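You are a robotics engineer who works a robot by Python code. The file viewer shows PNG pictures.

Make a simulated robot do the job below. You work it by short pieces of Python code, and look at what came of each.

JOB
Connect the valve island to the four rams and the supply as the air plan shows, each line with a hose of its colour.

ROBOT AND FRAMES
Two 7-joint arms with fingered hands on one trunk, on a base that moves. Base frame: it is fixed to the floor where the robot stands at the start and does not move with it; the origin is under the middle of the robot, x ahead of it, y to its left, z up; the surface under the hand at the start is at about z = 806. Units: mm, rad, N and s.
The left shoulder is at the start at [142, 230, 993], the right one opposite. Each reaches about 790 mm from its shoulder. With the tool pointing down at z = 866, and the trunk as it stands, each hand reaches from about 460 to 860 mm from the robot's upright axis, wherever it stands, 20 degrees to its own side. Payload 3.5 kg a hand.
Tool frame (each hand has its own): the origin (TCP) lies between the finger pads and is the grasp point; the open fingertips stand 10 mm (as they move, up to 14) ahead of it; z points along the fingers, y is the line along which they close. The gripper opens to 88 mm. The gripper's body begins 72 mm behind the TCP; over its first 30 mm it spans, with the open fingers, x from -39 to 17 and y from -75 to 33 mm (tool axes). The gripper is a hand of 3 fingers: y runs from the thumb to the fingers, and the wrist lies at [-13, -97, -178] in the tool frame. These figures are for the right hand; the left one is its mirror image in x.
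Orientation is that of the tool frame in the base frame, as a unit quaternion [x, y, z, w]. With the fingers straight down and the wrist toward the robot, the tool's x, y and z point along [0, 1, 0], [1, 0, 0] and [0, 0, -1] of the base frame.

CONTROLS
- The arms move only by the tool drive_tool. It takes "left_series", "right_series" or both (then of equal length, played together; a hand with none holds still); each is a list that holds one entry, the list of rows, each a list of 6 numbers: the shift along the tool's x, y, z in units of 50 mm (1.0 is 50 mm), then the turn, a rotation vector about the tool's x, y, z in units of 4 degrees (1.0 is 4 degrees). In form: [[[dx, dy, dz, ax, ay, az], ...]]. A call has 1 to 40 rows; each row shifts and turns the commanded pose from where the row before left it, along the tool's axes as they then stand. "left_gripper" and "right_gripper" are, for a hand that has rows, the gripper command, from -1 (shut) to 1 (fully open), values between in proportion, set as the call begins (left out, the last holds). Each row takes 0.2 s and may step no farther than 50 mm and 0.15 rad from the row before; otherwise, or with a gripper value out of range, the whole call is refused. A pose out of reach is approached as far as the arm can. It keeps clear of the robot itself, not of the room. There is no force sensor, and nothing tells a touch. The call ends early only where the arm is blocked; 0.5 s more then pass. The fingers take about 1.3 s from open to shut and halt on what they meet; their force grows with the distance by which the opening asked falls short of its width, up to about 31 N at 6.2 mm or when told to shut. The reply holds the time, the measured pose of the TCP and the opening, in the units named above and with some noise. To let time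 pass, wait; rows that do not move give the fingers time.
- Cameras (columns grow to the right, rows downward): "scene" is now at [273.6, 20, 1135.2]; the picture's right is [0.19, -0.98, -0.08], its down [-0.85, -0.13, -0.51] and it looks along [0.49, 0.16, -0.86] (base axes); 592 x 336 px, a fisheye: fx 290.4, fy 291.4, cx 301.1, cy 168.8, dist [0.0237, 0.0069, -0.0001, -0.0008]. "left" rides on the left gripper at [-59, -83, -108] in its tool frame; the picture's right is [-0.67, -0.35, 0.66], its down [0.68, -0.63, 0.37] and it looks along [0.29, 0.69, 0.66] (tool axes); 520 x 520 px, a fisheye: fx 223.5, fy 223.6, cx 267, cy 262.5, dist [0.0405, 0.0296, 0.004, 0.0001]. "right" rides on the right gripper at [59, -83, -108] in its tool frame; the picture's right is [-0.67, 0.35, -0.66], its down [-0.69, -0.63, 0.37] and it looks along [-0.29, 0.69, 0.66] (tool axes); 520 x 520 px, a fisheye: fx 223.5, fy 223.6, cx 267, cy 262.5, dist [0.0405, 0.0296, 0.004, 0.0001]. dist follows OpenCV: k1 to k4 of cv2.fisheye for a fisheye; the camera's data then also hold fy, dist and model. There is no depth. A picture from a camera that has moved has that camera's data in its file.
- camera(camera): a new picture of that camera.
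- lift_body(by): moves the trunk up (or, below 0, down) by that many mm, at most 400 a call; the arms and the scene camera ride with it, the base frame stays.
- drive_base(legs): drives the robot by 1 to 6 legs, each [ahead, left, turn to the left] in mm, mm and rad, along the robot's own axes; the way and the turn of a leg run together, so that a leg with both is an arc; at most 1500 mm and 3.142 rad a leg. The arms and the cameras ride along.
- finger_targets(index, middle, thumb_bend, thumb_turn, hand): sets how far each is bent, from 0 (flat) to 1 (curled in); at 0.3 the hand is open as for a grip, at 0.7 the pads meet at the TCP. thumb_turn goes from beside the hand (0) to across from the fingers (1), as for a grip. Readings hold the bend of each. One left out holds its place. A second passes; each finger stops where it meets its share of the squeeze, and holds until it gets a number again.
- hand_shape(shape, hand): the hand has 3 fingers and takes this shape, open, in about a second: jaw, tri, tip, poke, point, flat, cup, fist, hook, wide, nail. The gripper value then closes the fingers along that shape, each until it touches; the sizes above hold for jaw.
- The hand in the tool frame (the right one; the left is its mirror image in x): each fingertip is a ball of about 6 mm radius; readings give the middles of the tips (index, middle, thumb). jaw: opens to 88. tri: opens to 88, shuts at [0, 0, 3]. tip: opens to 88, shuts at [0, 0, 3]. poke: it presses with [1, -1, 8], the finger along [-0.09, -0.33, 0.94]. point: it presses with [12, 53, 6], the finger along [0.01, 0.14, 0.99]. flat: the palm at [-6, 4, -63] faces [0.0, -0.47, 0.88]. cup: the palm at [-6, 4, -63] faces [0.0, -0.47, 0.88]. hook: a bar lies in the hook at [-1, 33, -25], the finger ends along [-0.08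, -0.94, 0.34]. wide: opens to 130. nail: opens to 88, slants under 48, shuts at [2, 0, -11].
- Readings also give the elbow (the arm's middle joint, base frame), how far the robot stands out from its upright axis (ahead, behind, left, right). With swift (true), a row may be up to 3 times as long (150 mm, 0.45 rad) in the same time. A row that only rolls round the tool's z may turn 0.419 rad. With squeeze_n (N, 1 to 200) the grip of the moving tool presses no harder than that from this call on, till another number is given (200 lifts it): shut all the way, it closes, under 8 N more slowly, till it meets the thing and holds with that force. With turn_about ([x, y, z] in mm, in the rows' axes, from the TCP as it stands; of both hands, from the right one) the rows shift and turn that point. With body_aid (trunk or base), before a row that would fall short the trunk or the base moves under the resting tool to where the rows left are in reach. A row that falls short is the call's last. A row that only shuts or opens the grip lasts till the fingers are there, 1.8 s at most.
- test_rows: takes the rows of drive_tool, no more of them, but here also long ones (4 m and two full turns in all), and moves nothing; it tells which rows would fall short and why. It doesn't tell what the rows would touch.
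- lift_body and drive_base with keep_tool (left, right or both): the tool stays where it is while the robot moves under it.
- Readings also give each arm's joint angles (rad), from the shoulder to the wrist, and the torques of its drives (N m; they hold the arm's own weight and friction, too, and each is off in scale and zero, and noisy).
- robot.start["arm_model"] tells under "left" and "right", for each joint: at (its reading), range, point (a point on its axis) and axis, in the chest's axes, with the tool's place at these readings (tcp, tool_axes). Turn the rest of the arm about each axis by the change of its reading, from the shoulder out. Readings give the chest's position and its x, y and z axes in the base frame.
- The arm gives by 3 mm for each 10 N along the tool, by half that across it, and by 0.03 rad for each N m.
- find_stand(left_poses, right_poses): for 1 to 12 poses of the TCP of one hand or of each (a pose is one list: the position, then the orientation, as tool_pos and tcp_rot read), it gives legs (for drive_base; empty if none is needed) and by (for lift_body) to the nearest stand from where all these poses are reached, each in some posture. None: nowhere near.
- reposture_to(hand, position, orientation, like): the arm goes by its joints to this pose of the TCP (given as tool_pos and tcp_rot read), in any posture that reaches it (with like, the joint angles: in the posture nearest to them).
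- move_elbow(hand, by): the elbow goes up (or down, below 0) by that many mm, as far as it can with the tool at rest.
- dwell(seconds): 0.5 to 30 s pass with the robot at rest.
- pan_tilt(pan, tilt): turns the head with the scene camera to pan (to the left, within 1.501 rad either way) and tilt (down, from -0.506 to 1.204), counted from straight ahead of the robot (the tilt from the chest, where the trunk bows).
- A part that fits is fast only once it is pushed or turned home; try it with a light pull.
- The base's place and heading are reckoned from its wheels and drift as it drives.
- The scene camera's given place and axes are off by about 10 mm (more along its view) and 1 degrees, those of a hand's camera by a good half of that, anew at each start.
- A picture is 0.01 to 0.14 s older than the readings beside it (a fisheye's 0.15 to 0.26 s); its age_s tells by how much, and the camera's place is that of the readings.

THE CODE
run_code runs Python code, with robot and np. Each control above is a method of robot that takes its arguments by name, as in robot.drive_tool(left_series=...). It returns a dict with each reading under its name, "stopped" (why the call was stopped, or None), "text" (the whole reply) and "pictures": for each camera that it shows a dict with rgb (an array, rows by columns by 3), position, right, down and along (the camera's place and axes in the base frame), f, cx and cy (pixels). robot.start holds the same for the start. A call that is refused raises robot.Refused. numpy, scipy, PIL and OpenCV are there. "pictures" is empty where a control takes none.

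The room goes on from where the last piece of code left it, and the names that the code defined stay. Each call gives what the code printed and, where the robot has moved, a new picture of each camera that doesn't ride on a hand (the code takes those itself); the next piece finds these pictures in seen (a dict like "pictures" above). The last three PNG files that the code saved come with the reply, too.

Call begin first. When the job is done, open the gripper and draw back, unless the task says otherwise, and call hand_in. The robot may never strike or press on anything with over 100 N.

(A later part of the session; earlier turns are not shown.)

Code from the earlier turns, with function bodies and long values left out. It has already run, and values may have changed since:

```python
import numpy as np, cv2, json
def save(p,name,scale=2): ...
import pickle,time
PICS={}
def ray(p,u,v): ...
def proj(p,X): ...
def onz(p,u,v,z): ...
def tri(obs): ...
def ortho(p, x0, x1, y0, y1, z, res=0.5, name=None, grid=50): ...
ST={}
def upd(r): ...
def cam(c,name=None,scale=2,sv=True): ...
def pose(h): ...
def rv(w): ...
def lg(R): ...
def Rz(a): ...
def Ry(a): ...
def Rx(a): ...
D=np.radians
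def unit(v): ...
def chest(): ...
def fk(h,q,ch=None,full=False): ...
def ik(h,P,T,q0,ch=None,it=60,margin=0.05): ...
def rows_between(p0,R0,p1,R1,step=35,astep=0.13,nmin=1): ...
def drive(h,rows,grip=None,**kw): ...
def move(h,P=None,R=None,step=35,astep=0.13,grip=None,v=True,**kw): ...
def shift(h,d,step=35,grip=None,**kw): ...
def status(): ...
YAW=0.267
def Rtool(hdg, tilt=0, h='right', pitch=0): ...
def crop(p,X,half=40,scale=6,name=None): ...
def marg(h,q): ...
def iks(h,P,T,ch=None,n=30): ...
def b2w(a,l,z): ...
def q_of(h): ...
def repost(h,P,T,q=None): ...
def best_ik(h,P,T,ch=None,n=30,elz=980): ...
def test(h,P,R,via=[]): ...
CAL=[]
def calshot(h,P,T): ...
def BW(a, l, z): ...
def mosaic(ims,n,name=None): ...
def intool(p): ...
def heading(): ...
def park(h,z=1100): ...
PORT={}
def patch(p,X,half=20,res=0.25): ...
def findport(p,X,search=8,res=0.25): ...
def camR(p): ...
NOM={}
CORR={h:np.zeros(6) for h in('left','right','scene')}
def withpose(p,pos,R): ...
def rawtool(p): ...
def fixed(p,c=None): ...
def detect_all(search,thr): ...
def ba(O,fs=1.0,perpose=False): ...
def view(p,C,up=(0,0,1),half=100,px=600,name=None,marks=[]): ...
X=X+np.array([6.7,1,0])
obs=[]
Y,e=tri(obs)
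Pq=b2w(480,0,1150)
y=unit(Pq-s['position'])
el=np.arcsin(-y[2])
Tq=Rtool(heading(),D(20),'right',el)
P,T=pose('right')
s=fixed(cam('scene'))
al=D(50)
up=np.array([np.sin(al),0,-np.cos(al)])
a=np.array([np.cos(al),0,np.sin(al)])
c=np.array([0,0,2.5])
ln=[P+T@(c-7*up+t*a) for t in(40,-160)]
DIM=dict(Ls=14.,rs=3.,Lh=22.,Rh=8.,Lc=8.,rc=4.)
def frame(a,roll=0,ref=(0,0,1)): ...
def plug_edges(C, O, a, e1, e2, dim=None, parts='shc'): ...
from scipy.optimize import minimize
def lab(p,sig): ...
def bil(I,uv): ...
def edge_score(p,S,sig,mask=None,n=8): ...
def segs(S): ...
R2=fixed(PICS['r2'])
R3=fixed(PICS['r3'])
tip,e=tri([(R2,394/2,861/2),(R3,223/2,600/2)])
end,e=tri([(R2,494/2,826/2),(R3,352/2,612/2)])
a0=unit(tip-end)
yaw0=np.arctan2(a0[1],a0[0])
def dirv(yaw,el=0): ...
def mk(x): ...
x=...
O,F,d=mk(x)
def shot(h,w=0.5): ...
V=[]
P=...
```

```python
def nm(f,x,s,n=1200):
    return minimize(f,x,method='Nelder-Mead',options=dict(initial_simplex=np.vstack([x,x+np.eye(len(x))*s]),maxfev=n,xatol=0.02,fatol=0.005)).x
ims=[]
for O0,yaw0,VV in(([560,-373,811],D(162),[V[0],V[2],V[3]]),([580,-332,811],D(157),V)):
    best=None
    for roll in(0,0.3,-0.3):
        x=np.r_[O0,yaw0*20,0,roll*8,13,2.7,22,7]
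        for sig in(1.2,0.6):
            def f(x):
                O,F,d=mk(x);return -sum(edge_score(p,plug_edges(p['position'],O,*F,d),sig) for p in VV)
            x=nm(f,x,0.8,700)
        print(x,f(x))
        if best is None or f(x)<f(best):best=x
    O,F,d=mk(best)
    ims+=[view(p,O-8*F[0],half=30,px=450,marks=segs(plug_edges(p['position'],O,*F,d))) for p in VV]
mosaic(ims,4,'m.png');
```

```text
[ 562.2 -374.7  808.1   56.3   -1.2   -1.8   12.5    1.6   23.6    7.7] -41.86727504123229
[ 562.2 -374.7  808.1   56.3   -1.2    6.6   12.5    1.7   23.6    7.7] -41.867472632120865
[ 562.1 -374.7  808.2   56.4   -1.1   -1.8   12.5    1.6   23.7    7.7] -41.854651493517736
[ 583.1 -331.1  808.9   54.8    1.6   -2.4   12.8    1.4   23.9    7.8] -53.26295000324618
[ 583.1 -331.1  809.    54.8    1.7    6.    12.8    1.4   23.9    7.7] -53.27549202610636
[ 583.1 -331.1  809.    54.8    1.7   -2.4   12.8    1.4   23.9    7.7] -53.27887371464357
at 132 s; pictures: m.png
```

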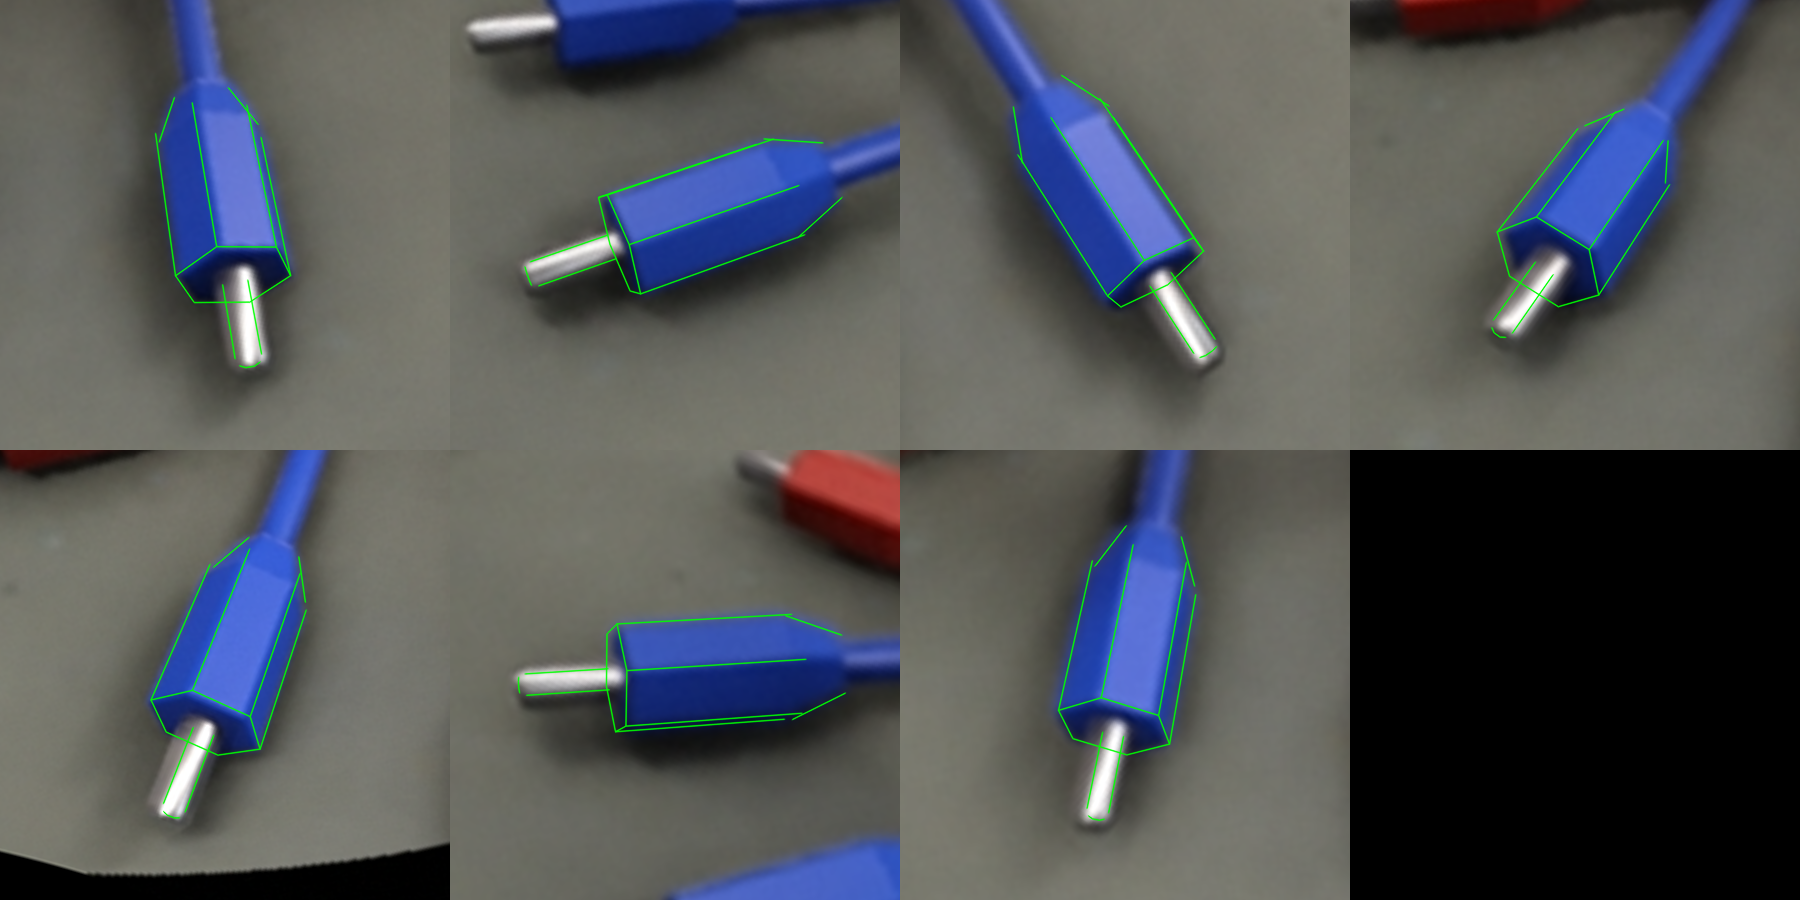

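```python
DIM.update(Ls=14.,rs=2.7,Lh=23.,Rh=7.9,Lc=7.,rc=3.8)
def fitplug(VV,O0,a0,zfix=None,rolls=(0,0.35,-0.35),parts='hc',sigs=(1.5,0.7),elw=0.0):
    a0=unit(a0);yaw0=np.arctan2(a0[1],a0[0]);el0=np.arcsin(a0[2]);best=None
    def un(x):return x[:3],frame(dirv(x[3]/20,x[4]/20),x[5]/8)
    for roll in rolls:
        x=np.r_[O0,yaw0*20,el0*20,roll*8]
        for sig in sigs:
            def f(x):
                O,F=un(x);s=-sum(edge_score(p,plug_edges(p['position'],O,*F,parts=parts),sig) for p in VV)/len(VV)
                if zfix is not None:s+=0.5*(O[2]-11*F[0][2]-zfix)**2
                return s+elw*(x[4]-el0*20)**2
            x=nm(f,x,1.0,400)
        if best is None or f(x)<best[0]:best=(f(x),x)
    O,F=un(best[1]);print('fit',O,'yaw %.1f el %.1f roll %.0f score %.1f'%(np.degrees(best[1][3]/20),np.degrees(best[1][4]/20),np.degrees(best[1][5]/8),-best[0]))
    return O,F
def showplug(VV,O,F,half=30,px=400,name='m.png',extra=[]):
    ims=[view(p,O-6*F[0],half=half,px=px,marks=segs(plug_edges(p['position'],O,*F))+extra) for p in VV]
    if name:mosaic(ims,min(4,len(ims)),name)
    return ims
ALPHA=D(55)
TIPC=np.array([0.5,0,2.5])
def sgn(h):return 1 if h=='right' else -1
def tipc(h):return TIPC*[sgn(h),1,1]
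def grasp_pose(h,O,a,back=13,al=ALPHA,dz=0.7):
    a=unit(a);yaw=np.arctan2(a[1],a[0]);el=np.arcsin(a[2])
    T=Rtool(yaw-sgn(h)*np.pi/2,al,h)
    return O-back*a+[0,0,dz]-T@tipc(h),T
def gval(w):return w/44-1+0.0
O,F=fitplug(V[:3],[671,-302,809],[0.1,1,0])
Pg,Tg=grasp_pose('right',O,F[0])
print(test('right',Pg,Tg,[(Pg+[0,0,40],Tg)])['text'])
move('right',Pg+[0,0,50],Tg,grip=-0.45)
move('right',Pg+[0,0,22],Tg)
p=shot('right');status();print(ST['right_fingertips'])
a=showplug(V[:3],O,F,name=None);b=view(p,O-8*F[0],half=50,px=400,marks=segs(plug_edges(p['position'],O,*F)))
mosaic(a+[b],4,'m.png');save(p,'h.png',1.5)
```

```text
fit [ 681.1 -301.6  807.1] yaw 73.9 el -5.4 roll -35 score 13.3
every row is in reach
right fingertips at the last pose, as now bent (base frame): [[694.0, -318.0, 807.0], [665.0, -350.0, 826.0], [661.0, -310.0, 808.0]]
right at [ 677.6 -315.8  857.9] err [ 0.7  0.5 -2.2] ang 0.5
right at [ 675.7 -316.4  832.7] err [-1.2 -0.1  0.6] ang 0.2
clock 134.6; robot x, y, heading [-53.2, -46.7, 0.26]; chest position [-28.1, -41.4, 1117.6]; trunk travel left (down, up) [-195.0, 260.0]; stands out [664.0, 249.0, 589.0, 590.0]; 
left [304.0, 357.1, 1098.6] [0.722, 0.692, 0.001, 0.0] w 87.8 q [1.621, 1.841, -1.038, 2.157, 2.108, -1.342, 0.885] el [-57.2, 486.6, 1223.7]
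right [675.9, -316.4, 832.8] [0.708, 0.533, 0.37, -0.278] w 24.9 q [0.658, 1.206, -0.681, 1.145, 2.438, -0.372, 0.18] el [269.3, -475.7, 1020.2]
[[0.5, 17.3, 3.0], [-8.2, -2.8, -38.8], [0.3, -18.1, 2.2]]
at 135 s; pictures: scene, m.png, h.png
```

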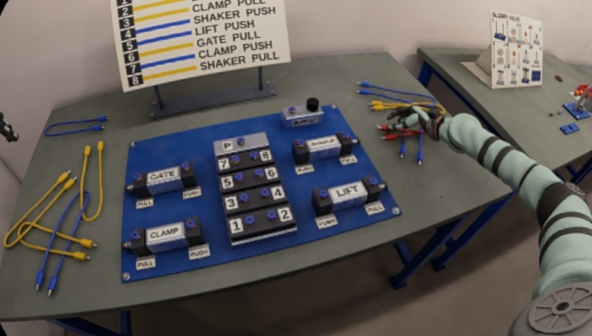

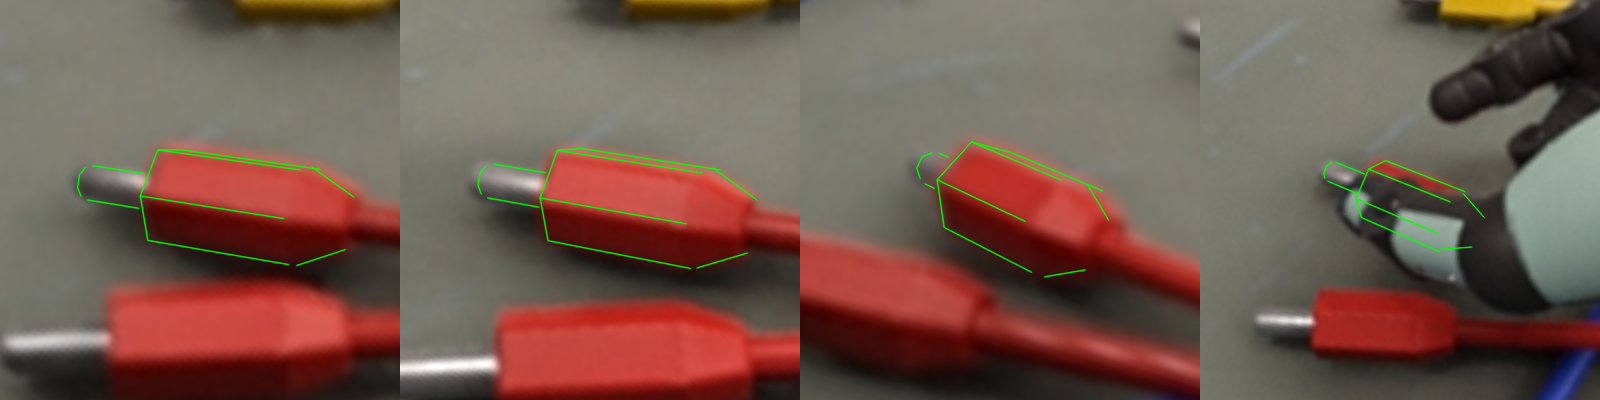

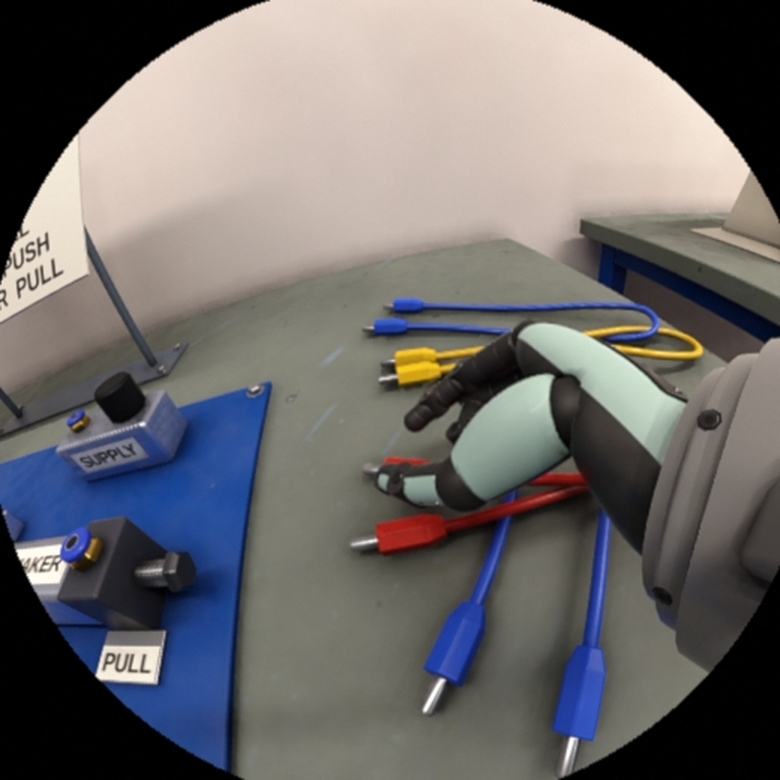

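```python
def colmap(p,col,sig):
    c=p.setdefault('cache',{});k=(col,sig)
    if k not in c:
        I=p['rgb'].astype(np.float32);R,G,B=I[...,0],I[...,1],I[...,2];S=R+G+B+30
        if col=='r':m=(R-np.maximum(G,B))/S*2.2
        elif col=='y':m=(np.minimum(R,G*1.2)-B)/S*2.2
        elif col=='b':m=(B-np.maximum(G,R))/S*2.6
        elif col=='bb':m=((B-G)-1.5*np.maximum(G-R-0.12*B,0))/S*3
        m=np.clip(m,0.05,0.75)
        c[k]=cv2.GaussianBlur(m,(0,0),sig)[...,None]
    return c[k]
HEXA=np.arange(6)*np.pi/3
def hull_score(p,O,F,col,sig,mask=None):
    a,e1,e2=F;d=DIM
    ring=np.cos(HEXA)[:,None]*e1+np.sin(HEXA)[:,None]*e2
    Pts=np.vstack([O+d['Rh']*ring,O+d['Rh']*ring-d['Lh']*a,O+d['rc']*ring-(d['Lh']+d['Lc'])*a])
    uv=proj(p,Pts).astype(np.float32);ix=cv2.convexHull(uv,returnPoints=False)[:,0]
    A=uv[ix].astype(float);B=np.roll(A,-1,0);t=B-A;L=np.linalg.norm(t,axis=1)+1e-6
    N=np.stack([t[:,1],-t[:,0]],1)/L[:,None]
    if ((A-A.mean(0))*N).sum()<0:N=-N
    W=L*np.where((ix>=12)&(np.roll(ix,-1)>=12),0.2,1)
    n=6;f=(np.arange(n)+0.5)/n
    pts=(A[:,None]+t[:,None]*f[None,:,None]).reshape(-1,2);N=np.repeat(N,n,0);w=np.repeat(W/n,n)
    I=colmap(p,col,sig);h=max(1.0,sig*1.2)
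    g=(bil(I,pts-N*h)-bil(I,pts+N*h))[:,0]
    if mask is not None:w=w*bil(mask[...,None],pts)[:,0]
    return 60*(g*w).sum()/W.sum()
def fitplug(VV,O0,a0,col,zfix=None,rolls=(0,0.35,-0.35),elw=0.0,sigs=(3,1.5),v=True):
    a0=unit(a0);yaw0=np.arctan2(a0[1],a0[0]);el0=np.arcsin(a0[2]);best=None
    def un(x):return x[:3],frame(dirv(x[3]/15,x[4]/15),x[5]/8)
    def mkf(sig,we):
        def f(x):
            O,F=un(x);s=-sum(hull_score(p,O,F,col,sig,p.get('mask'))+(we*edge_score(p,plug_edges(p['position'],O,*F,parts='h'),sig,p.get('mask')) if we else 0) for p in VV)/len(VV)
            if zfix is not None:s+=0.3*(O[2]-11*F[0][2]-zfix)**2
            return s+elw*(x[4]-el0*15)**2
        return f
    x=np.r_[O0,yaw0*15,el0*15,0]
    for sig in sigs:x=nm(mkf(sig,0),x,1.3*sig,300)
    f=mkf(0.7,0.7)
    for roll in rolls:
        y=x.copy();y[5]=roll*8;y=nm(f,y,0.8,350)
        if best is None or f(y)<best[0]:best=(f(y),y)
    O,F=un(best[1])
    if v:print('fit',O,'yaw %.1f el %.1f roll %.0f score %.1f'%(np.degrees(best[1][3]/15),np.degrees(best[1][4]/15),np.degrees(best[1][5]/8),-best[0]))
    return O,F
t0=time.time()
O1,F1=fitplug(V[:3]+[p],[636,-303,809],[-0.2,1,0],'r')
move('right',Pg+[45,5,25],Tg,v=False);p2=shot('right')
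O,F=fitplug(V[:3]+[p2],[671,-302,809],[0.1,1,0],'r');print(time.time()-t0)
mosaic(showplug(V[:3]+[p],O1,F1,name=None)+showplug(V[:3]+[p2],O,F,name=None),4,'m.png');
```

```text
fit [ 641.3 -301.8  806.7] yaw 100.0 el -3.5 roll 20 score 28.5
fit [ 681.2 -300.5  807.1] yaw 79.2 el -0.8 roll 22 score 30.7
6.771707773208618
at 136 s; pictures: scene, m.png
```

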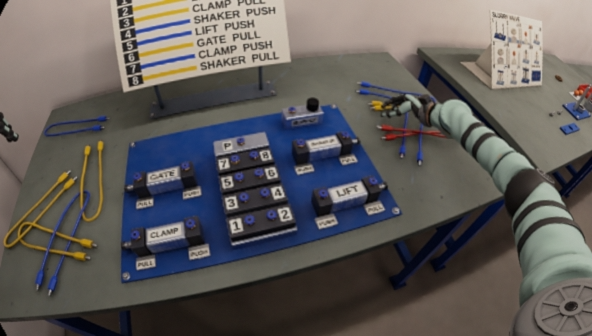

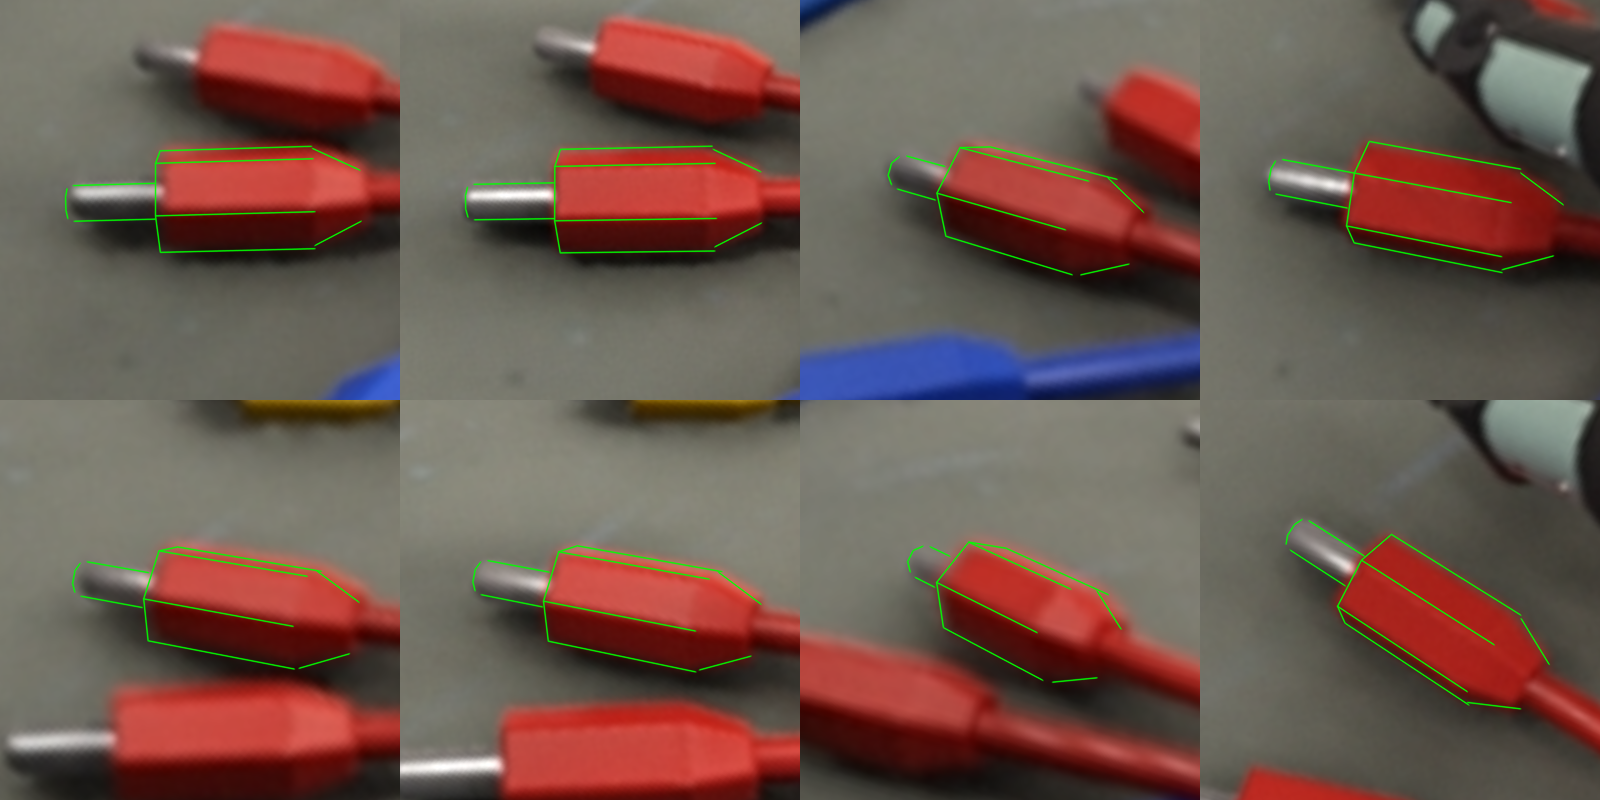

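```python
def tq(h):return np.array(ST[h+'_joint torques'])
def force(h,t0):
    p,R,pts,axs=fk(h,q_of(h),full=True);J=np.cross(axs,p-pts)/1000
    return np.linalg.lstsq(J,tq(h)-t0,rcond=None)[0]   # force that the hand exerts
def settle(h,P,T,tol=0.7,n=3):
    for i in range(n):
        p,R=pose(h)
        if np.linalg.norm(p-P)<tol and np.linalg.norm(lg(R.T@T))<0.008:break
        move(h,P,T,v=False)
Pg,Tg=grasp_pose('right',O,F[0],dz=1.2)
move('right',Pg+[0,0,20],Tg)
move('right',Pg+[0,0,8],Tg,step=6);t0=tq('right')
for dz in(4,2,0):
    move('right',Pg+[0,0,dz],Tg,step=4);print(force('right',t0),ST['right_fingertips'])
p=shot('right');print(pose('right')[0]-Pg)
view(p,O-8*F[0],half=40,px=600,marks=segs(plug_edges(p['position'],O,*F)),name='m.png');
```

```text
right at [ 678.2 -316.4  829.8] err [-0.1 -0.9  0.3] ang 0.4
right at [ 679.2 -316.2  817.5] err [ 0.9 -0.7 -0. ] ang 0.4
right at [ 678.  -314.8  813.9] err [-0.3  0.7  0.4] ang 0.3
[ 3.4  0.7 -1.4] [[0.5, 17.3, 3.0], [-8.2, -2.8, -38.8], [0.3, -18.1, 2.2]]
right at [ 677.5 -316.4  812.4] err [-0.8 -0.9  0.9] ang 0.3
[-0.9 -0.2 -1.1] [[0.5, 17.3, 3.0], [-8.2, -2.8, -38.8], [0.7, -18.0, 2.4]]
right at [ 677.6 -314.7  811.2] err [-0.7  0.8  1.7] ang 0.5
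[-1.4  0.7 -4.9] [[0.5, 17.3, 3.0], [-8.2, -2.8, -38.8], [2.4, -18.3, 2.7]]
[-0.6  0.8  2. ]
at 140 s; pictures: scene, m.png
```

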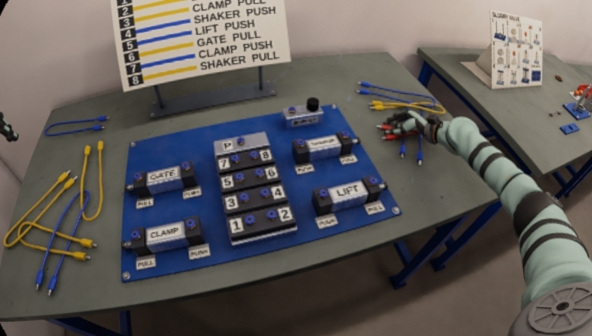

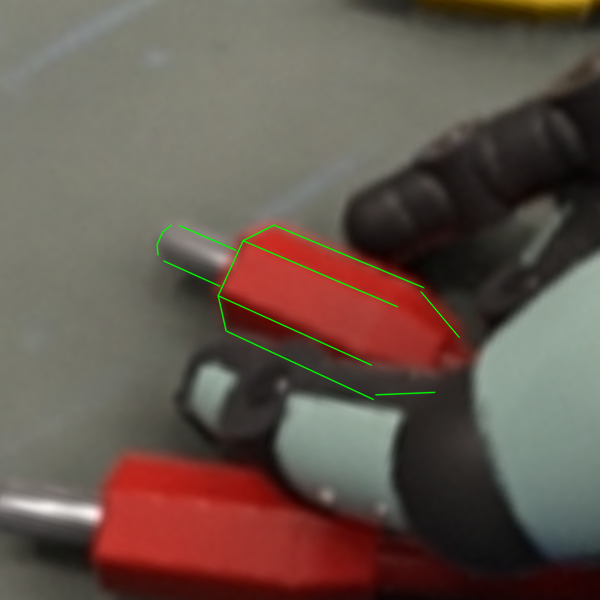

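```python
drive('right',[[0]*6],-1);print(ST['right_grip_width'],ST['right_fingertips'],ST['right_bend'])
p1=shot('right')
shift('right',[0,0,30],step=6);print(ST['right_grip_width'],ST['right_fingertips'])
p2=shot('right');P,T=pose('right')
a=view(p1,O-8*F[0],half=40,px=600,marks=segs(plug_edges(p1['position'],O,*F)))
b=view(p2,O-8*F[0]+[0,0,30],half=40,px=600,marks=segs(plug_edges(p2['position'],O+[0,0,30],*F)))
mosaic([a,b],2,'m.png');
```

```text
13.3 [[1.0, 9.3, 2.4], [-7.0, -3.8, -44.0], [1.7, -12.5, 3.1]] [0.68, 0.96, 0.63, 1.0]
12.4 [[2.7, 9.3, 2.6], [-6.9, -1.7, -49.2], [1.7, -12.5, 3.1]]
at 145 s; pictures: scene, m.png
```

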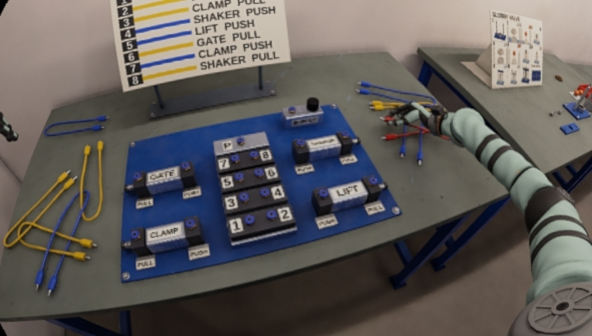

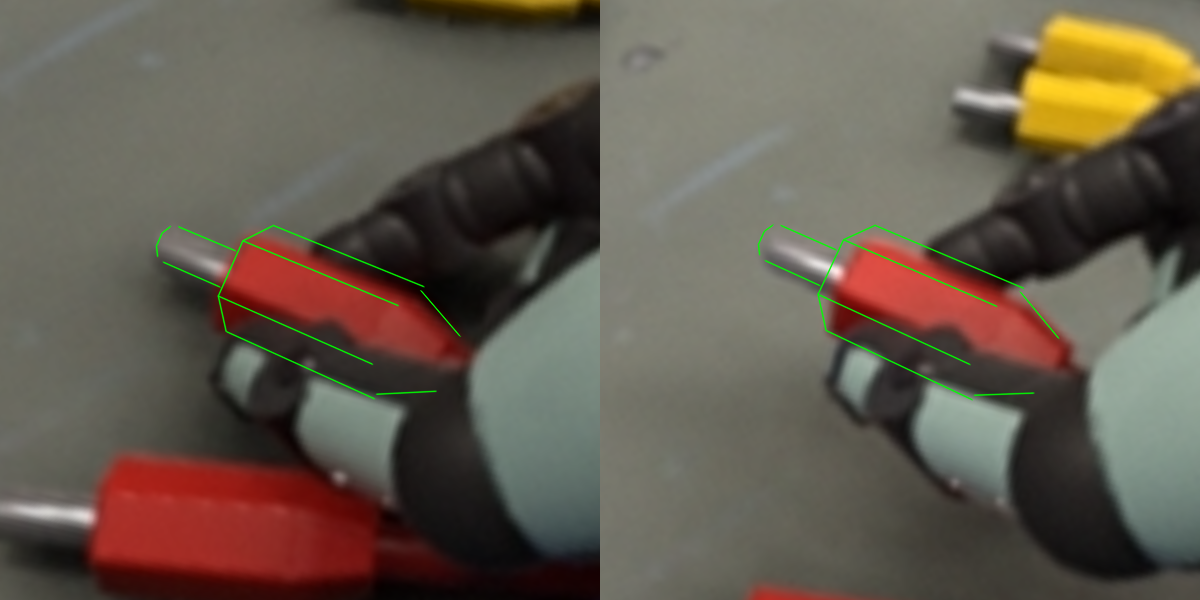

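```python
def sview(C,half=200,px=700,name='s.png',w=0.5):
    s=shot('scene',w);return view(s,C,half=half,px=px,name=name)
def look(X):
    c,C=chest();d=np.array(X,float)-(c+C@[170,0,235]);az=np.arctan2(d[1],d[0])-heading()
    pitch=np.arcsin(-C[2,0]);el=np.arctan2(-d[2],np.hypot(d[0],d[1]))
    upd(robot.pan_tilt(pan=float(np.clip(az,-1.5,1.5)),tilt=float(np.clip(el-pitch*np.cos(az),-0.5,1.2))))
shift('right',[0,0,90],step=15)
a=sview([670,-350,860],half=260,px=600,name=None)
move('right',[670,-240,980],Rtool(YAW+D(20),0),step=20,astep=0.1)
b=sview([670,-300,860],half=260,px=600,name=None)
move('right',[660,-140,980],Rtool(YAW+D(55),D(-35)),step=20,astep=0.1)
c=sview([670,-250,860],half=260,px=600,name=None)
mosaic([a,b,c],3,'s.png');status();print(ST['right_fingertips'])
p=shot('right');save(p,'h.png',1.8)
```

```text
right at [ 672.4 -241.1  979.4] err [ 2.4 -1.1 -0.6] ang 0.5
right at [ 657.5 -139.6  981.2] err [-2.5  0.4  1.2] ang 0.4
clock 153.2; robot x, y, heading [-53.2, -46.7, 0.26]; chest position [-26.7, -39.5, 1115.4]; trunk travel left (down, up) [-195.0, 260.0]; stands out [683.0, 249.0, 590.0, 526.0]; 
left [303.7, 357.7, 1098.5] [0.722, 0.692, 0.002, 0.001] w 87.8 q [1.627, 1.843, -1.035, 2.157, 2.114, -1.347, 0.885] el [-55.5, 485.1, 1224.2]
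right [657.6, -139.5, 980.7] [0.162, 0.941, -0.05, 0.294] w 12.9 q [1.288, 1.183, -0.92, 1.595, 1.449, -1.03, -0.117] el [345.1, -413.8, 1108.6]
[[1.9, 9.4, 2.1], [-6.9, -1.7, -49.2], [1.9, -10.7, 1.5]]
at 154 s; pictures: scene, s.png, h.png
```

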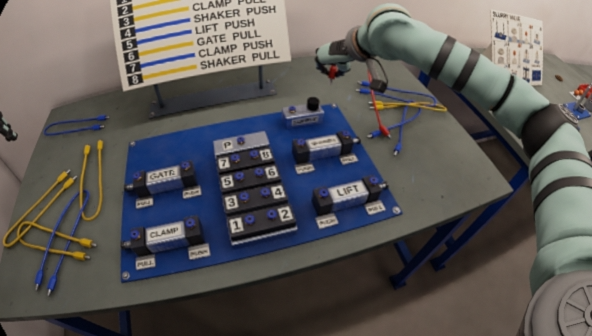

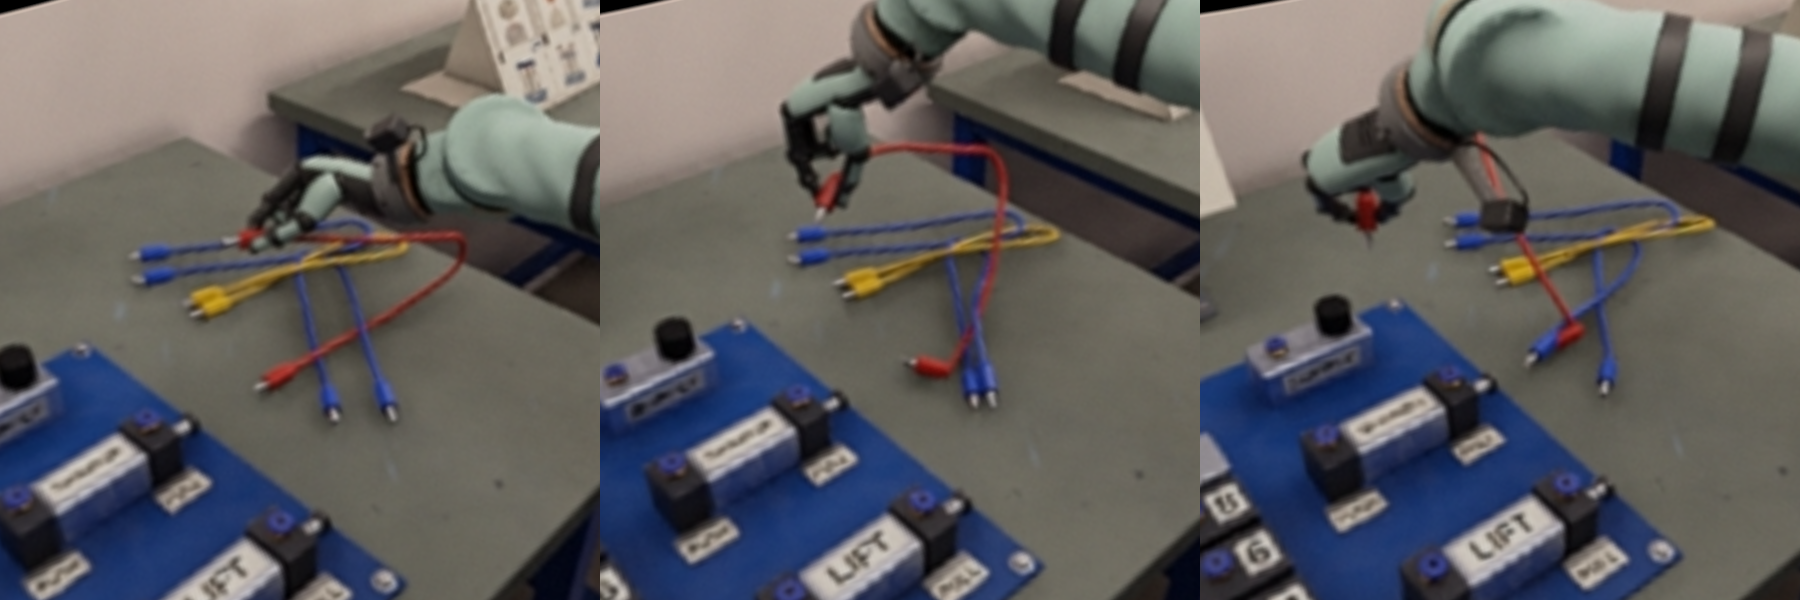

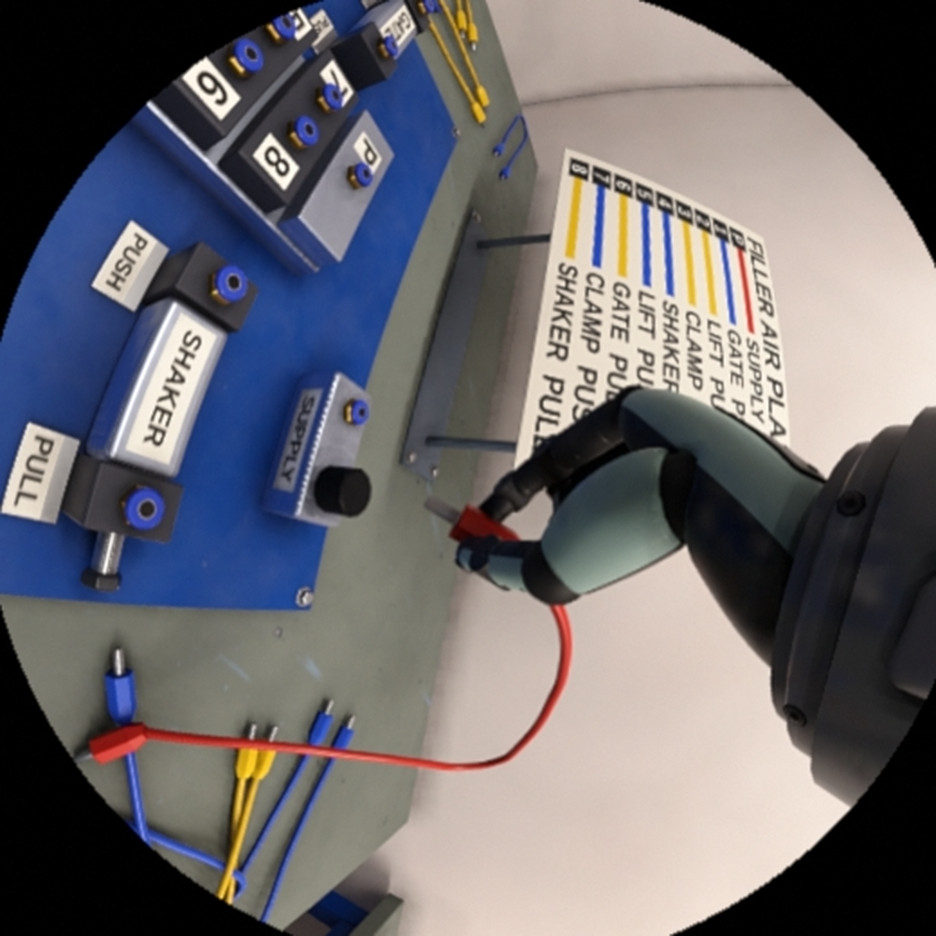

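```python
upd(robot.drive_base(legs=[[90,-70,0]],keep_tool='right'));status()
def camtool(h):
    c=CORR[h];return NOM[h][0]+c[:3],NOM[h][1]@rv(c[3:]/1000)
def obs_pose(h,C,T):
    return np.array(C,float)-T@camtool(h)[0]
P,T=pose('right');X=P+[0,0,-12]
Tl=Rtool(YAW-D(15),0,'left',D(-35))
Pl=obs_pose('left',X+Rz(YAW)@[-40,170,40],Tl);print(Pl)
print(test('left',Pl,Tl)['text'])
move('left',Pl,Tl)
l=shot('left');r=fixed(cam('right'));save(l,'h.png',1.5)
mosaic([view(r,X,half=35,px=600),view(l,X,half=35,px=600)],2,'m.png');
```

```text
clock 161.4; robot x, y, heading [50.1, -93.9, 0.261]; chest position [76.3, -83.9, 1115.4]; trunk travel left (down, up) [-194.0, 260.0]; stands out [593.0, 251.0, 590.0, 533.0]; 
left [406.6, 313.6, 1098.8] [0.722, 0.692, 0.001, 0.0] w 87.8 q [1.627, 1.843, -1.035, 2.155, 2.115, -1.349, 0.885] el [48.6, 443.4, 1223.3]
right [658.0, -136.7, 979.2] [0.162, 0.941, -0.051, 0.294] w 10.7 q [1.272, 1.239, -0.934, 2.039, 1.279, -1.234, 0.386] el [441.5, -470.3, 1111.9]
[708.8  80.1 975.4]
every row is in reach
left fingertips at the last pose, as now bent (base frame): [[751.0, 77.0, 1002.0], [752.0, 91.0, 1002.0], [669.0, 81.0, 946.0]]
left at [709.3  79.9 975. ] err [ 0.5 -0.2 -0.4] ang 0.2
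at 166 s; pictures: scene, h.png, m.png
```

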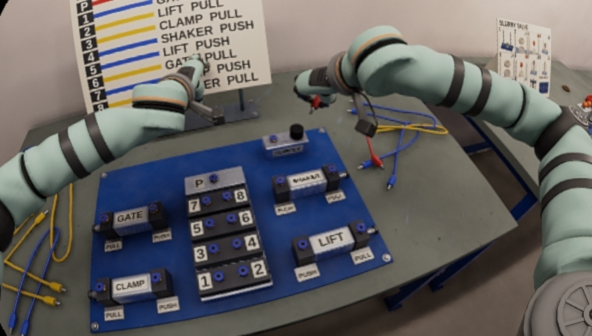

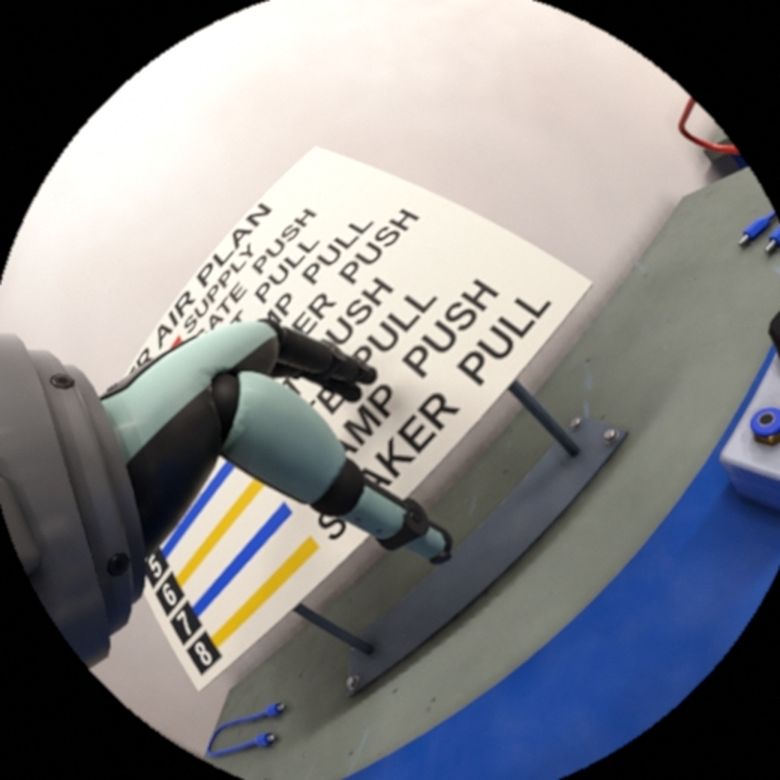

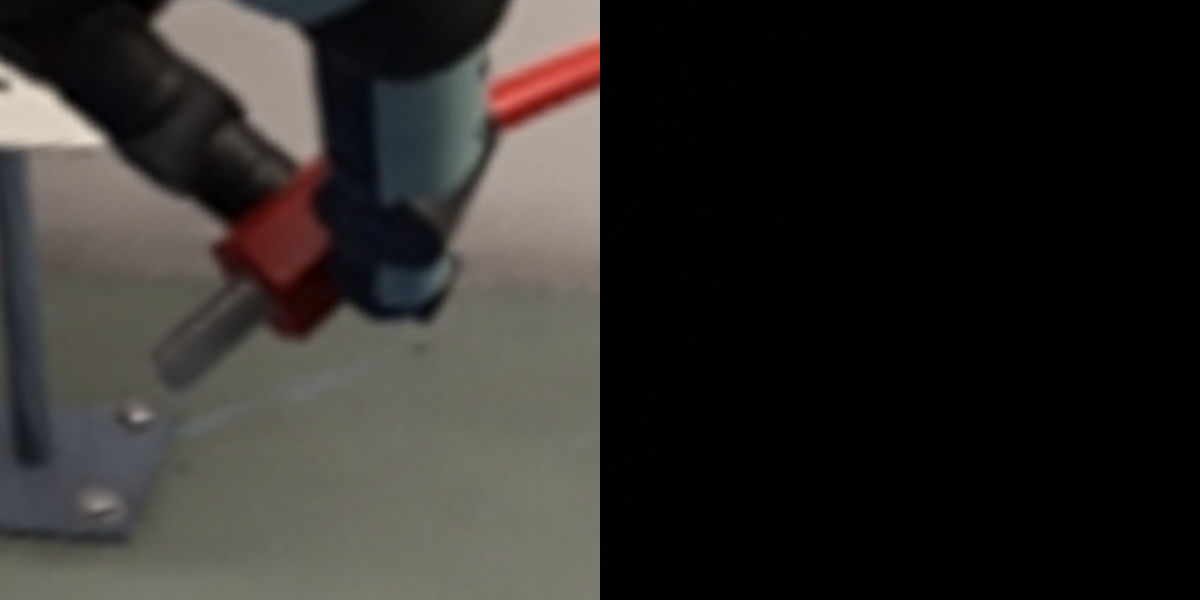

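```python
r0=r
move('left',Pl+Rz(YAW)@[-120,30,40],Tl)
r1=shot('right');print(ST['clock'],ST['right_grip_width'],ST['right_fingertips'],ST['right_bend'])
r2=shot('right',6);print(ST['clock'],ST['right_grip_width'],ST['right_fingertips'])
P,T=pose('right');X=P+[0,0,-12]
look(X);s=shot('scene')
mosaic([view(q,X,half=35,px=400) for q in(p,r0,r1,r2)],4,'m.png');view(s,X+[0,-80,-40],half=200,px=700,name='s.png');
```

```text
left at [ 586.6   79.1 1016.4] err [1.5 1.7 1. ] ang 0.2
170.4 11.1 [[1.0, 8.7, 2.9], [-7.1, -1.9, -49.5], [1.7, -10.8, 1.6]] [0.67, 1.0, 0.64, 1.0]
176.4 11.1 [[1.0, 8.7, 2.9], [-7.1, -1.9, -49.5], [1.8, -11.5, 1.8]]
at 178 s; pictures: scene, m.png, s.png
```

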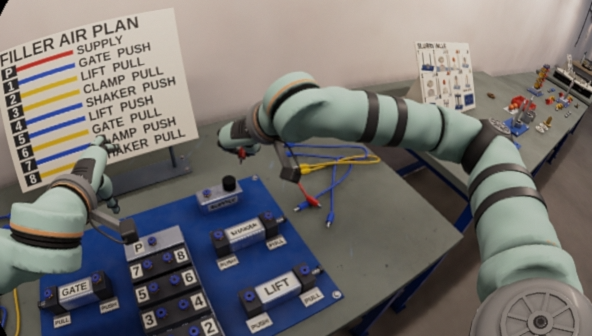

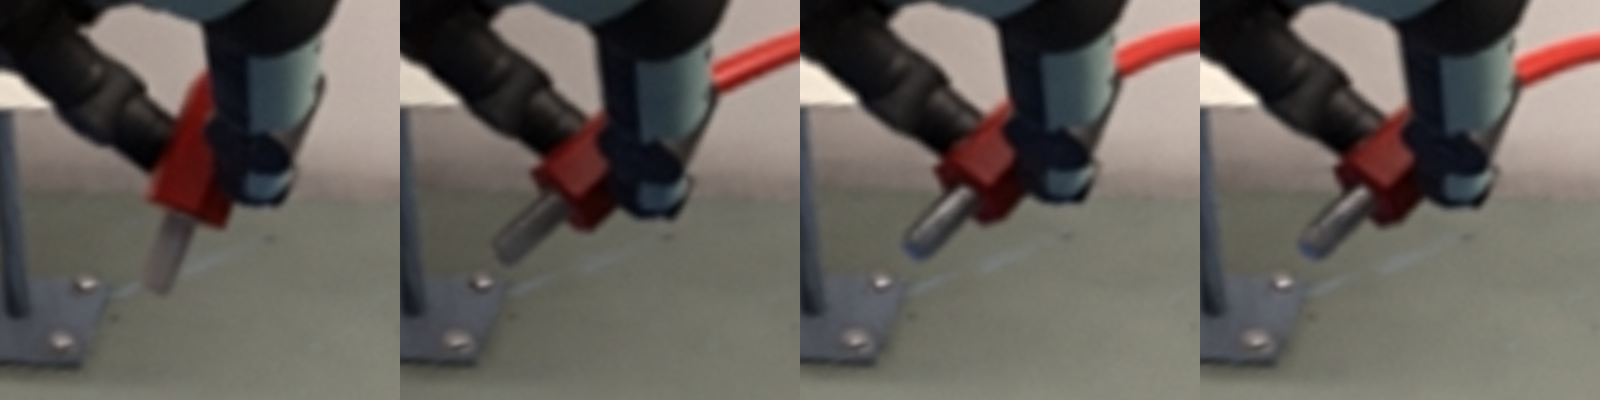

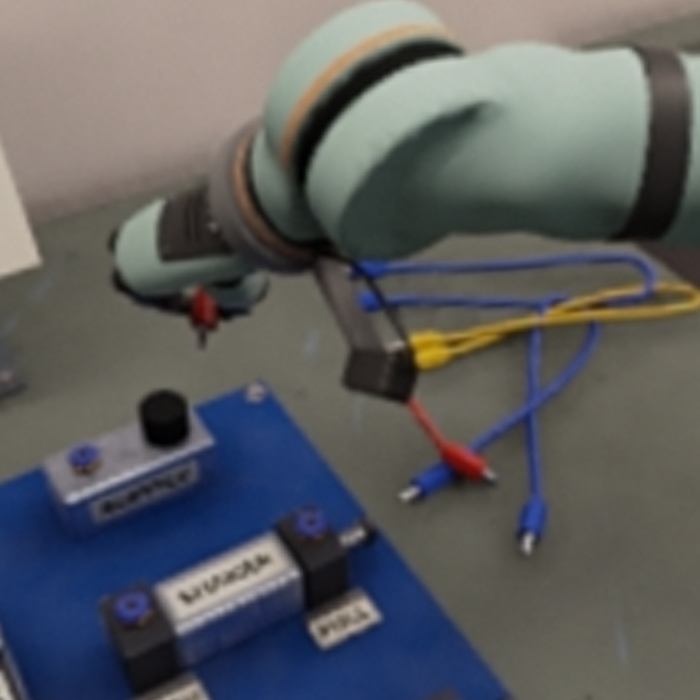

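```python
move('left',b2w(430,260,1080),Rtool(heading()-0.3,0,'left'),v=False)
def ft(h,**k):
    upd(robot.finger_targets(hand=h,**k))
def fs(h):print(h,'w',ST[h+'_grip_width'],ST[h+'_bend'],ST[h+'_fingertips'])
for sh in('jaw','tip'):
    upd(robot.hand_shape(shape=sh,hand='left'));drive('left',[[0]*6],-0.45);fs('left')
    for m in(0.0,0.1,0.2,0.3,0.5,0.6,0.65,0.7,0.8):
        ft('left',middle=m);fs('left')
    ft('left',middle=0.1,index=0.6,thumb_bend=0.6);fs('left')
upd(robot.hand_shape(shape='jaw',hand='left'))
```

```text
left w 25.3 [0.6, 0.6, 0.58, 1.0] [[-5.3, 17.5, 3.5], [9.0, 16.4, 3.2], [-0.1, -18.6, 1.4]]
left w 22.6 [0.6, 0.09, 0.57, 1.0] [[-5.3, 18.2, 3.0], [9.1, 79.2, -9.5], [0.1, -19.9, 2.0]]
left w 22.6 [0.6, 0.1, 0.54, 1.0] [[-5.3, 18.2, 3.0], [8.5, 77.5, -6.2], [0.1, -19.9, 2.0]]
left w 22.6 [0.6, 0.2, 0.54, 1.0] [[-5.3, 18.2, 3.0], [8.6, 65.0, -0.5], [0.1, -19.9, 2.0]]
left w 22.0 [0.6, 0.3, 0.57, 1.0] [[-5.3, 18.2, 3.0], [8.9, 49.3, 2.3], [0.1, -19.9, 2.0]]
left w 22.0 [0.6, 0.5, 0.57, 1.0] [[-5.3, 18.2, 3.0], [8.7, 27.5, 3.6], [0.1, -19.9, 2.0]]
left w 22.0 [0.6, 0.6, 0.57, 1.0] [[-5.3, 18.2, 3.0], [9.3, 16.9, 2.1], [0.1, -19.9, 2.0]]
left w 22.0 [0.6, 0.65, 0.57, 1.0] [[-5.3, 18.2, 3.0], [9.3, 11.0, 3.0], [0.1, -19.9, 2.0]]
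left w 22.0 [0.6, 0.7, 0.57, 1.0] [[-5.3, 18.2, 3.0], [10.0, 6.5, 3.5], [0.1, -19.9, 2.0]]
left w 22.6 [0.59, 0.8, 0.58, 1.0] [[-5.3, 18.2, 3.0], [8.2, -7.6, -13.5], [0.1, -19.9, 2.0]]
left w 20.5 [0.6, 0.27, 0.61, 1.0] [[-5.2, 17.3, 3.4], [8.6, 53.8, 5.5], [-1.3, -18.1, 2.8]]
left w 23.9 [0.6, 0.93, 0.6, 1.0] [[-1.1, 16.7, 2.6], [7.2, -3.3, -39.8], [-0.6, -18.5, 2.8]]
left w 22.1 [0.59, 0.57, 0.61, 1.0] [[-0.9, 17.4, 3.5], [9.4, 26.2, -6.5], [-0.6, -19.5, 3.5]]
left w 22.1 [0.59, 0.17, 0.61, 1.0] [[0.4, 17.4, 3.5], [9.4, 68.3, -2.7], [-0.6, -19.5, 3.5]]
left w 22.1 [0.59, 0.2, 0.61, 1.0] [[0.4, 17.4, 3.5], [9.0, 63.7, 0.3], [-0.6, -19.5, 3.5]]
left w 21.7 [0.59, 0.3, 0.61, 1.0] [[0.4, 17.4, 3.5], [9.3, 49.7, 3.3], [-0.2, -17.8, 3.4]]
left w 21.7 [0.59, 0.5, 0.61, 1.0] [[0.4, 17.4, 3.5], [9.1, 28.2, 3.6], [-0.2, -17.8, 3.4]]
left w 20.4 [0.6, 0.59, 0.61, 1.0] [[-1.3, 17.4, 4.0], [8.9, 18.4, 3.4], [-0.2, -17.8, 3.4]]
left w 20.4 [0.6, 0.64, 0.61, 1.0] [[-1.3, 17.4, 4.0], [10.8, 12.1, 2.8], [-0.2, -17.8, 3.4]]
left w 20.8 [0.59, 0.69, 0.61, 1.0] [[-0.8, 17.9, 2.9], [10.0, 5.1, 2.6], [-0.2, -17.8, 3.4]]
left w 21.3 [0.59, 0.79, 0.61, 1.0] [[-0.8, 17.9, 2.9], [8.1, -8.0, -12.2], [-0.2, -17.8, 3.4]]
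left w 20.2 [0.6, 0.26, 0.59, 1.0] [[-6.0, 17.5, 3.3], [8.7, 55.7, 4.0], [-0.3, -17.2, 1.5]]
at 208 s; pictures: scene
```

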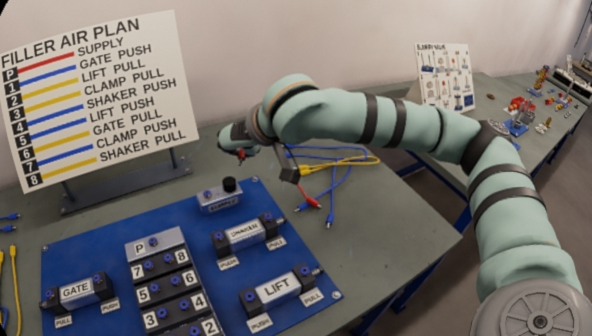

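```python
def toolcam(p):
    c,R=camtool(p['cam']);return withpose(p,c,R)
def tips(p):return np.array(p['st'][p['cam']+'_fingertips'])
def thumbmask(p):
    q=toolcam(p);th=tips(p)[2];s=sgn(p['cam'])
    m=np.ones(p['rgb'].shape[:2],np.float32)
    for d,r in(((0,-1,1),7.5),((0,-4,-3),8),((0,-8,-7),9),((0,-11,-12),9),((0,-14,-19),9),((0,-17,-26),10),((0,-20,-34),12)):
        X=th+np.array(d);uv=proj(q,X);cv2.circle(m,(int(round(uv[0]*8)),int(round(uv[1]*8))),int(8*r*228/np.linalg.norm(X-q['position'])),0,-1,cv2.LINE_8,3)
    return cv2.GaussianBlur(m,(0,0),0.7)
def inhand(p,col,x0=None,extra=[],v=True,py=0.7):
    # pose in the tool frame; x=[along, up, y, pitch, yaw, roll]
    h=p['cam'];s=sgn(h);q=toolcam(p);q['mask']=thumbmask(p);tp=tips(p);mid=(tp[0]+tp[2])/2
    def un(x):
        al=x[3]/15;a0=np.array([s*np.cos(al),0,np.sin(al)]);up=np.array([s*np.sin(al),0,-np.cos(al)])
        a=unit(a0+np.array([0,x[4]/15,0]));return mid+x[1]*up+np.array([0,x[2],0])+x[0]*a,frame(a,x[5]/8,up)
    def mkf(sig,we):
        def f(x):
            O,F=un(x);sc=0
            for k in [q]+extra:
                sc+=hull_score(k,O,F,col,sig,k.get('mask'))+we*edge_score(k,plug_edges(k['position'],O,*F,parts='h'),sig,k.get('mask'))*0.7+we*0.6*edge_score(k,plug_edges(k['position'],O,*F,parts='s'),sig,k.get('mask'))
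            return -sc+0.3*(x[2]/py)**2+0.3*(x[4]/1.5)**2+0.3*((x[1]+1.5)/4)**2
        return f
    C=[]
    starts=[np.array([13,-2,0,D(al)*15,0,ro*8]) for al in(0,20,40,55,70) for ro in(0,0.52)] if x0 is None else [np.array(x0,float)+[0,0,0,0,0,ro*8] for ro in(0,0.35,-0.35)]
    f=mkf(1.3,1)
    for x in starts:x=nm(f,x,1.5,160);C.append((f(x),x))
    C.sort(key=lambda c:c[0]);f=mkf(0.6,1);C2=[]
    for _,x in C[:3]:x=nm(f,x,0.7,350);C2.append((f(x),x))
    sc,x=min(C2,key=lambda c:c[0]);O,F=un(x)
    if v:print('inhand along %.1f up %.1f y %.1f pitch %.1f yaw %.1f roll %.0f score %.1f'%(x[0],x[1],x[2],np.degrees(x[3]/15),np.degrees(x[4]/15),np.degrees(x[5]/8),-sc),'tip',O+14*F[0],'w',p['st'][h+'_grip_width'])
    im=view(q,O,up=-F[0],half=25,px=400,marks=segs(plug_edges(q['position'],O,*F)))
    return dict(O=O,F=F,x=x,im=im,sc=-sc)
t0=time.time()
H=[inhand(q,'r') for q in(p2,p,r0,r2,shot('right'))];print(time.time()-t0)
mosaic([k['im'] for k in H],5,'m.png');
```

```text
inhand along 10.2 up -0.8 y 0.2 pitch 57.0 yaw -0.5 roll 41 score 24.7 tip [14.7 -1.6 23.6] w 12.0
inhand along 11.0 up -1.0 y 0.1 pitch 22.2 yaw 0.9 roll 49 score 20.7 tip [24.7 -0.2 12.2] w 12.9
inhand along 9.8 up -0.8 y 0.1 pitch -15.7 yaw 1.8 roll 39 score 15.7 tip [25.5 -0.2 -3.1] w 11.0
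inhand along 10.4 up -0.9 y 0.4 pitch -14.1 yaw 1.3 roll 41 score 17.4 tip [25.3 -0.5 -2.7] w 11.1
inhand along 10.7 up -0.4 y 0.3 pitch -15.6 yaw 4.1 roll 39 score 18.8 tip [24.6  0.8 -3.7] w 11.4
19.704041242599487
at 211 s; pictures: scene, m.png
```

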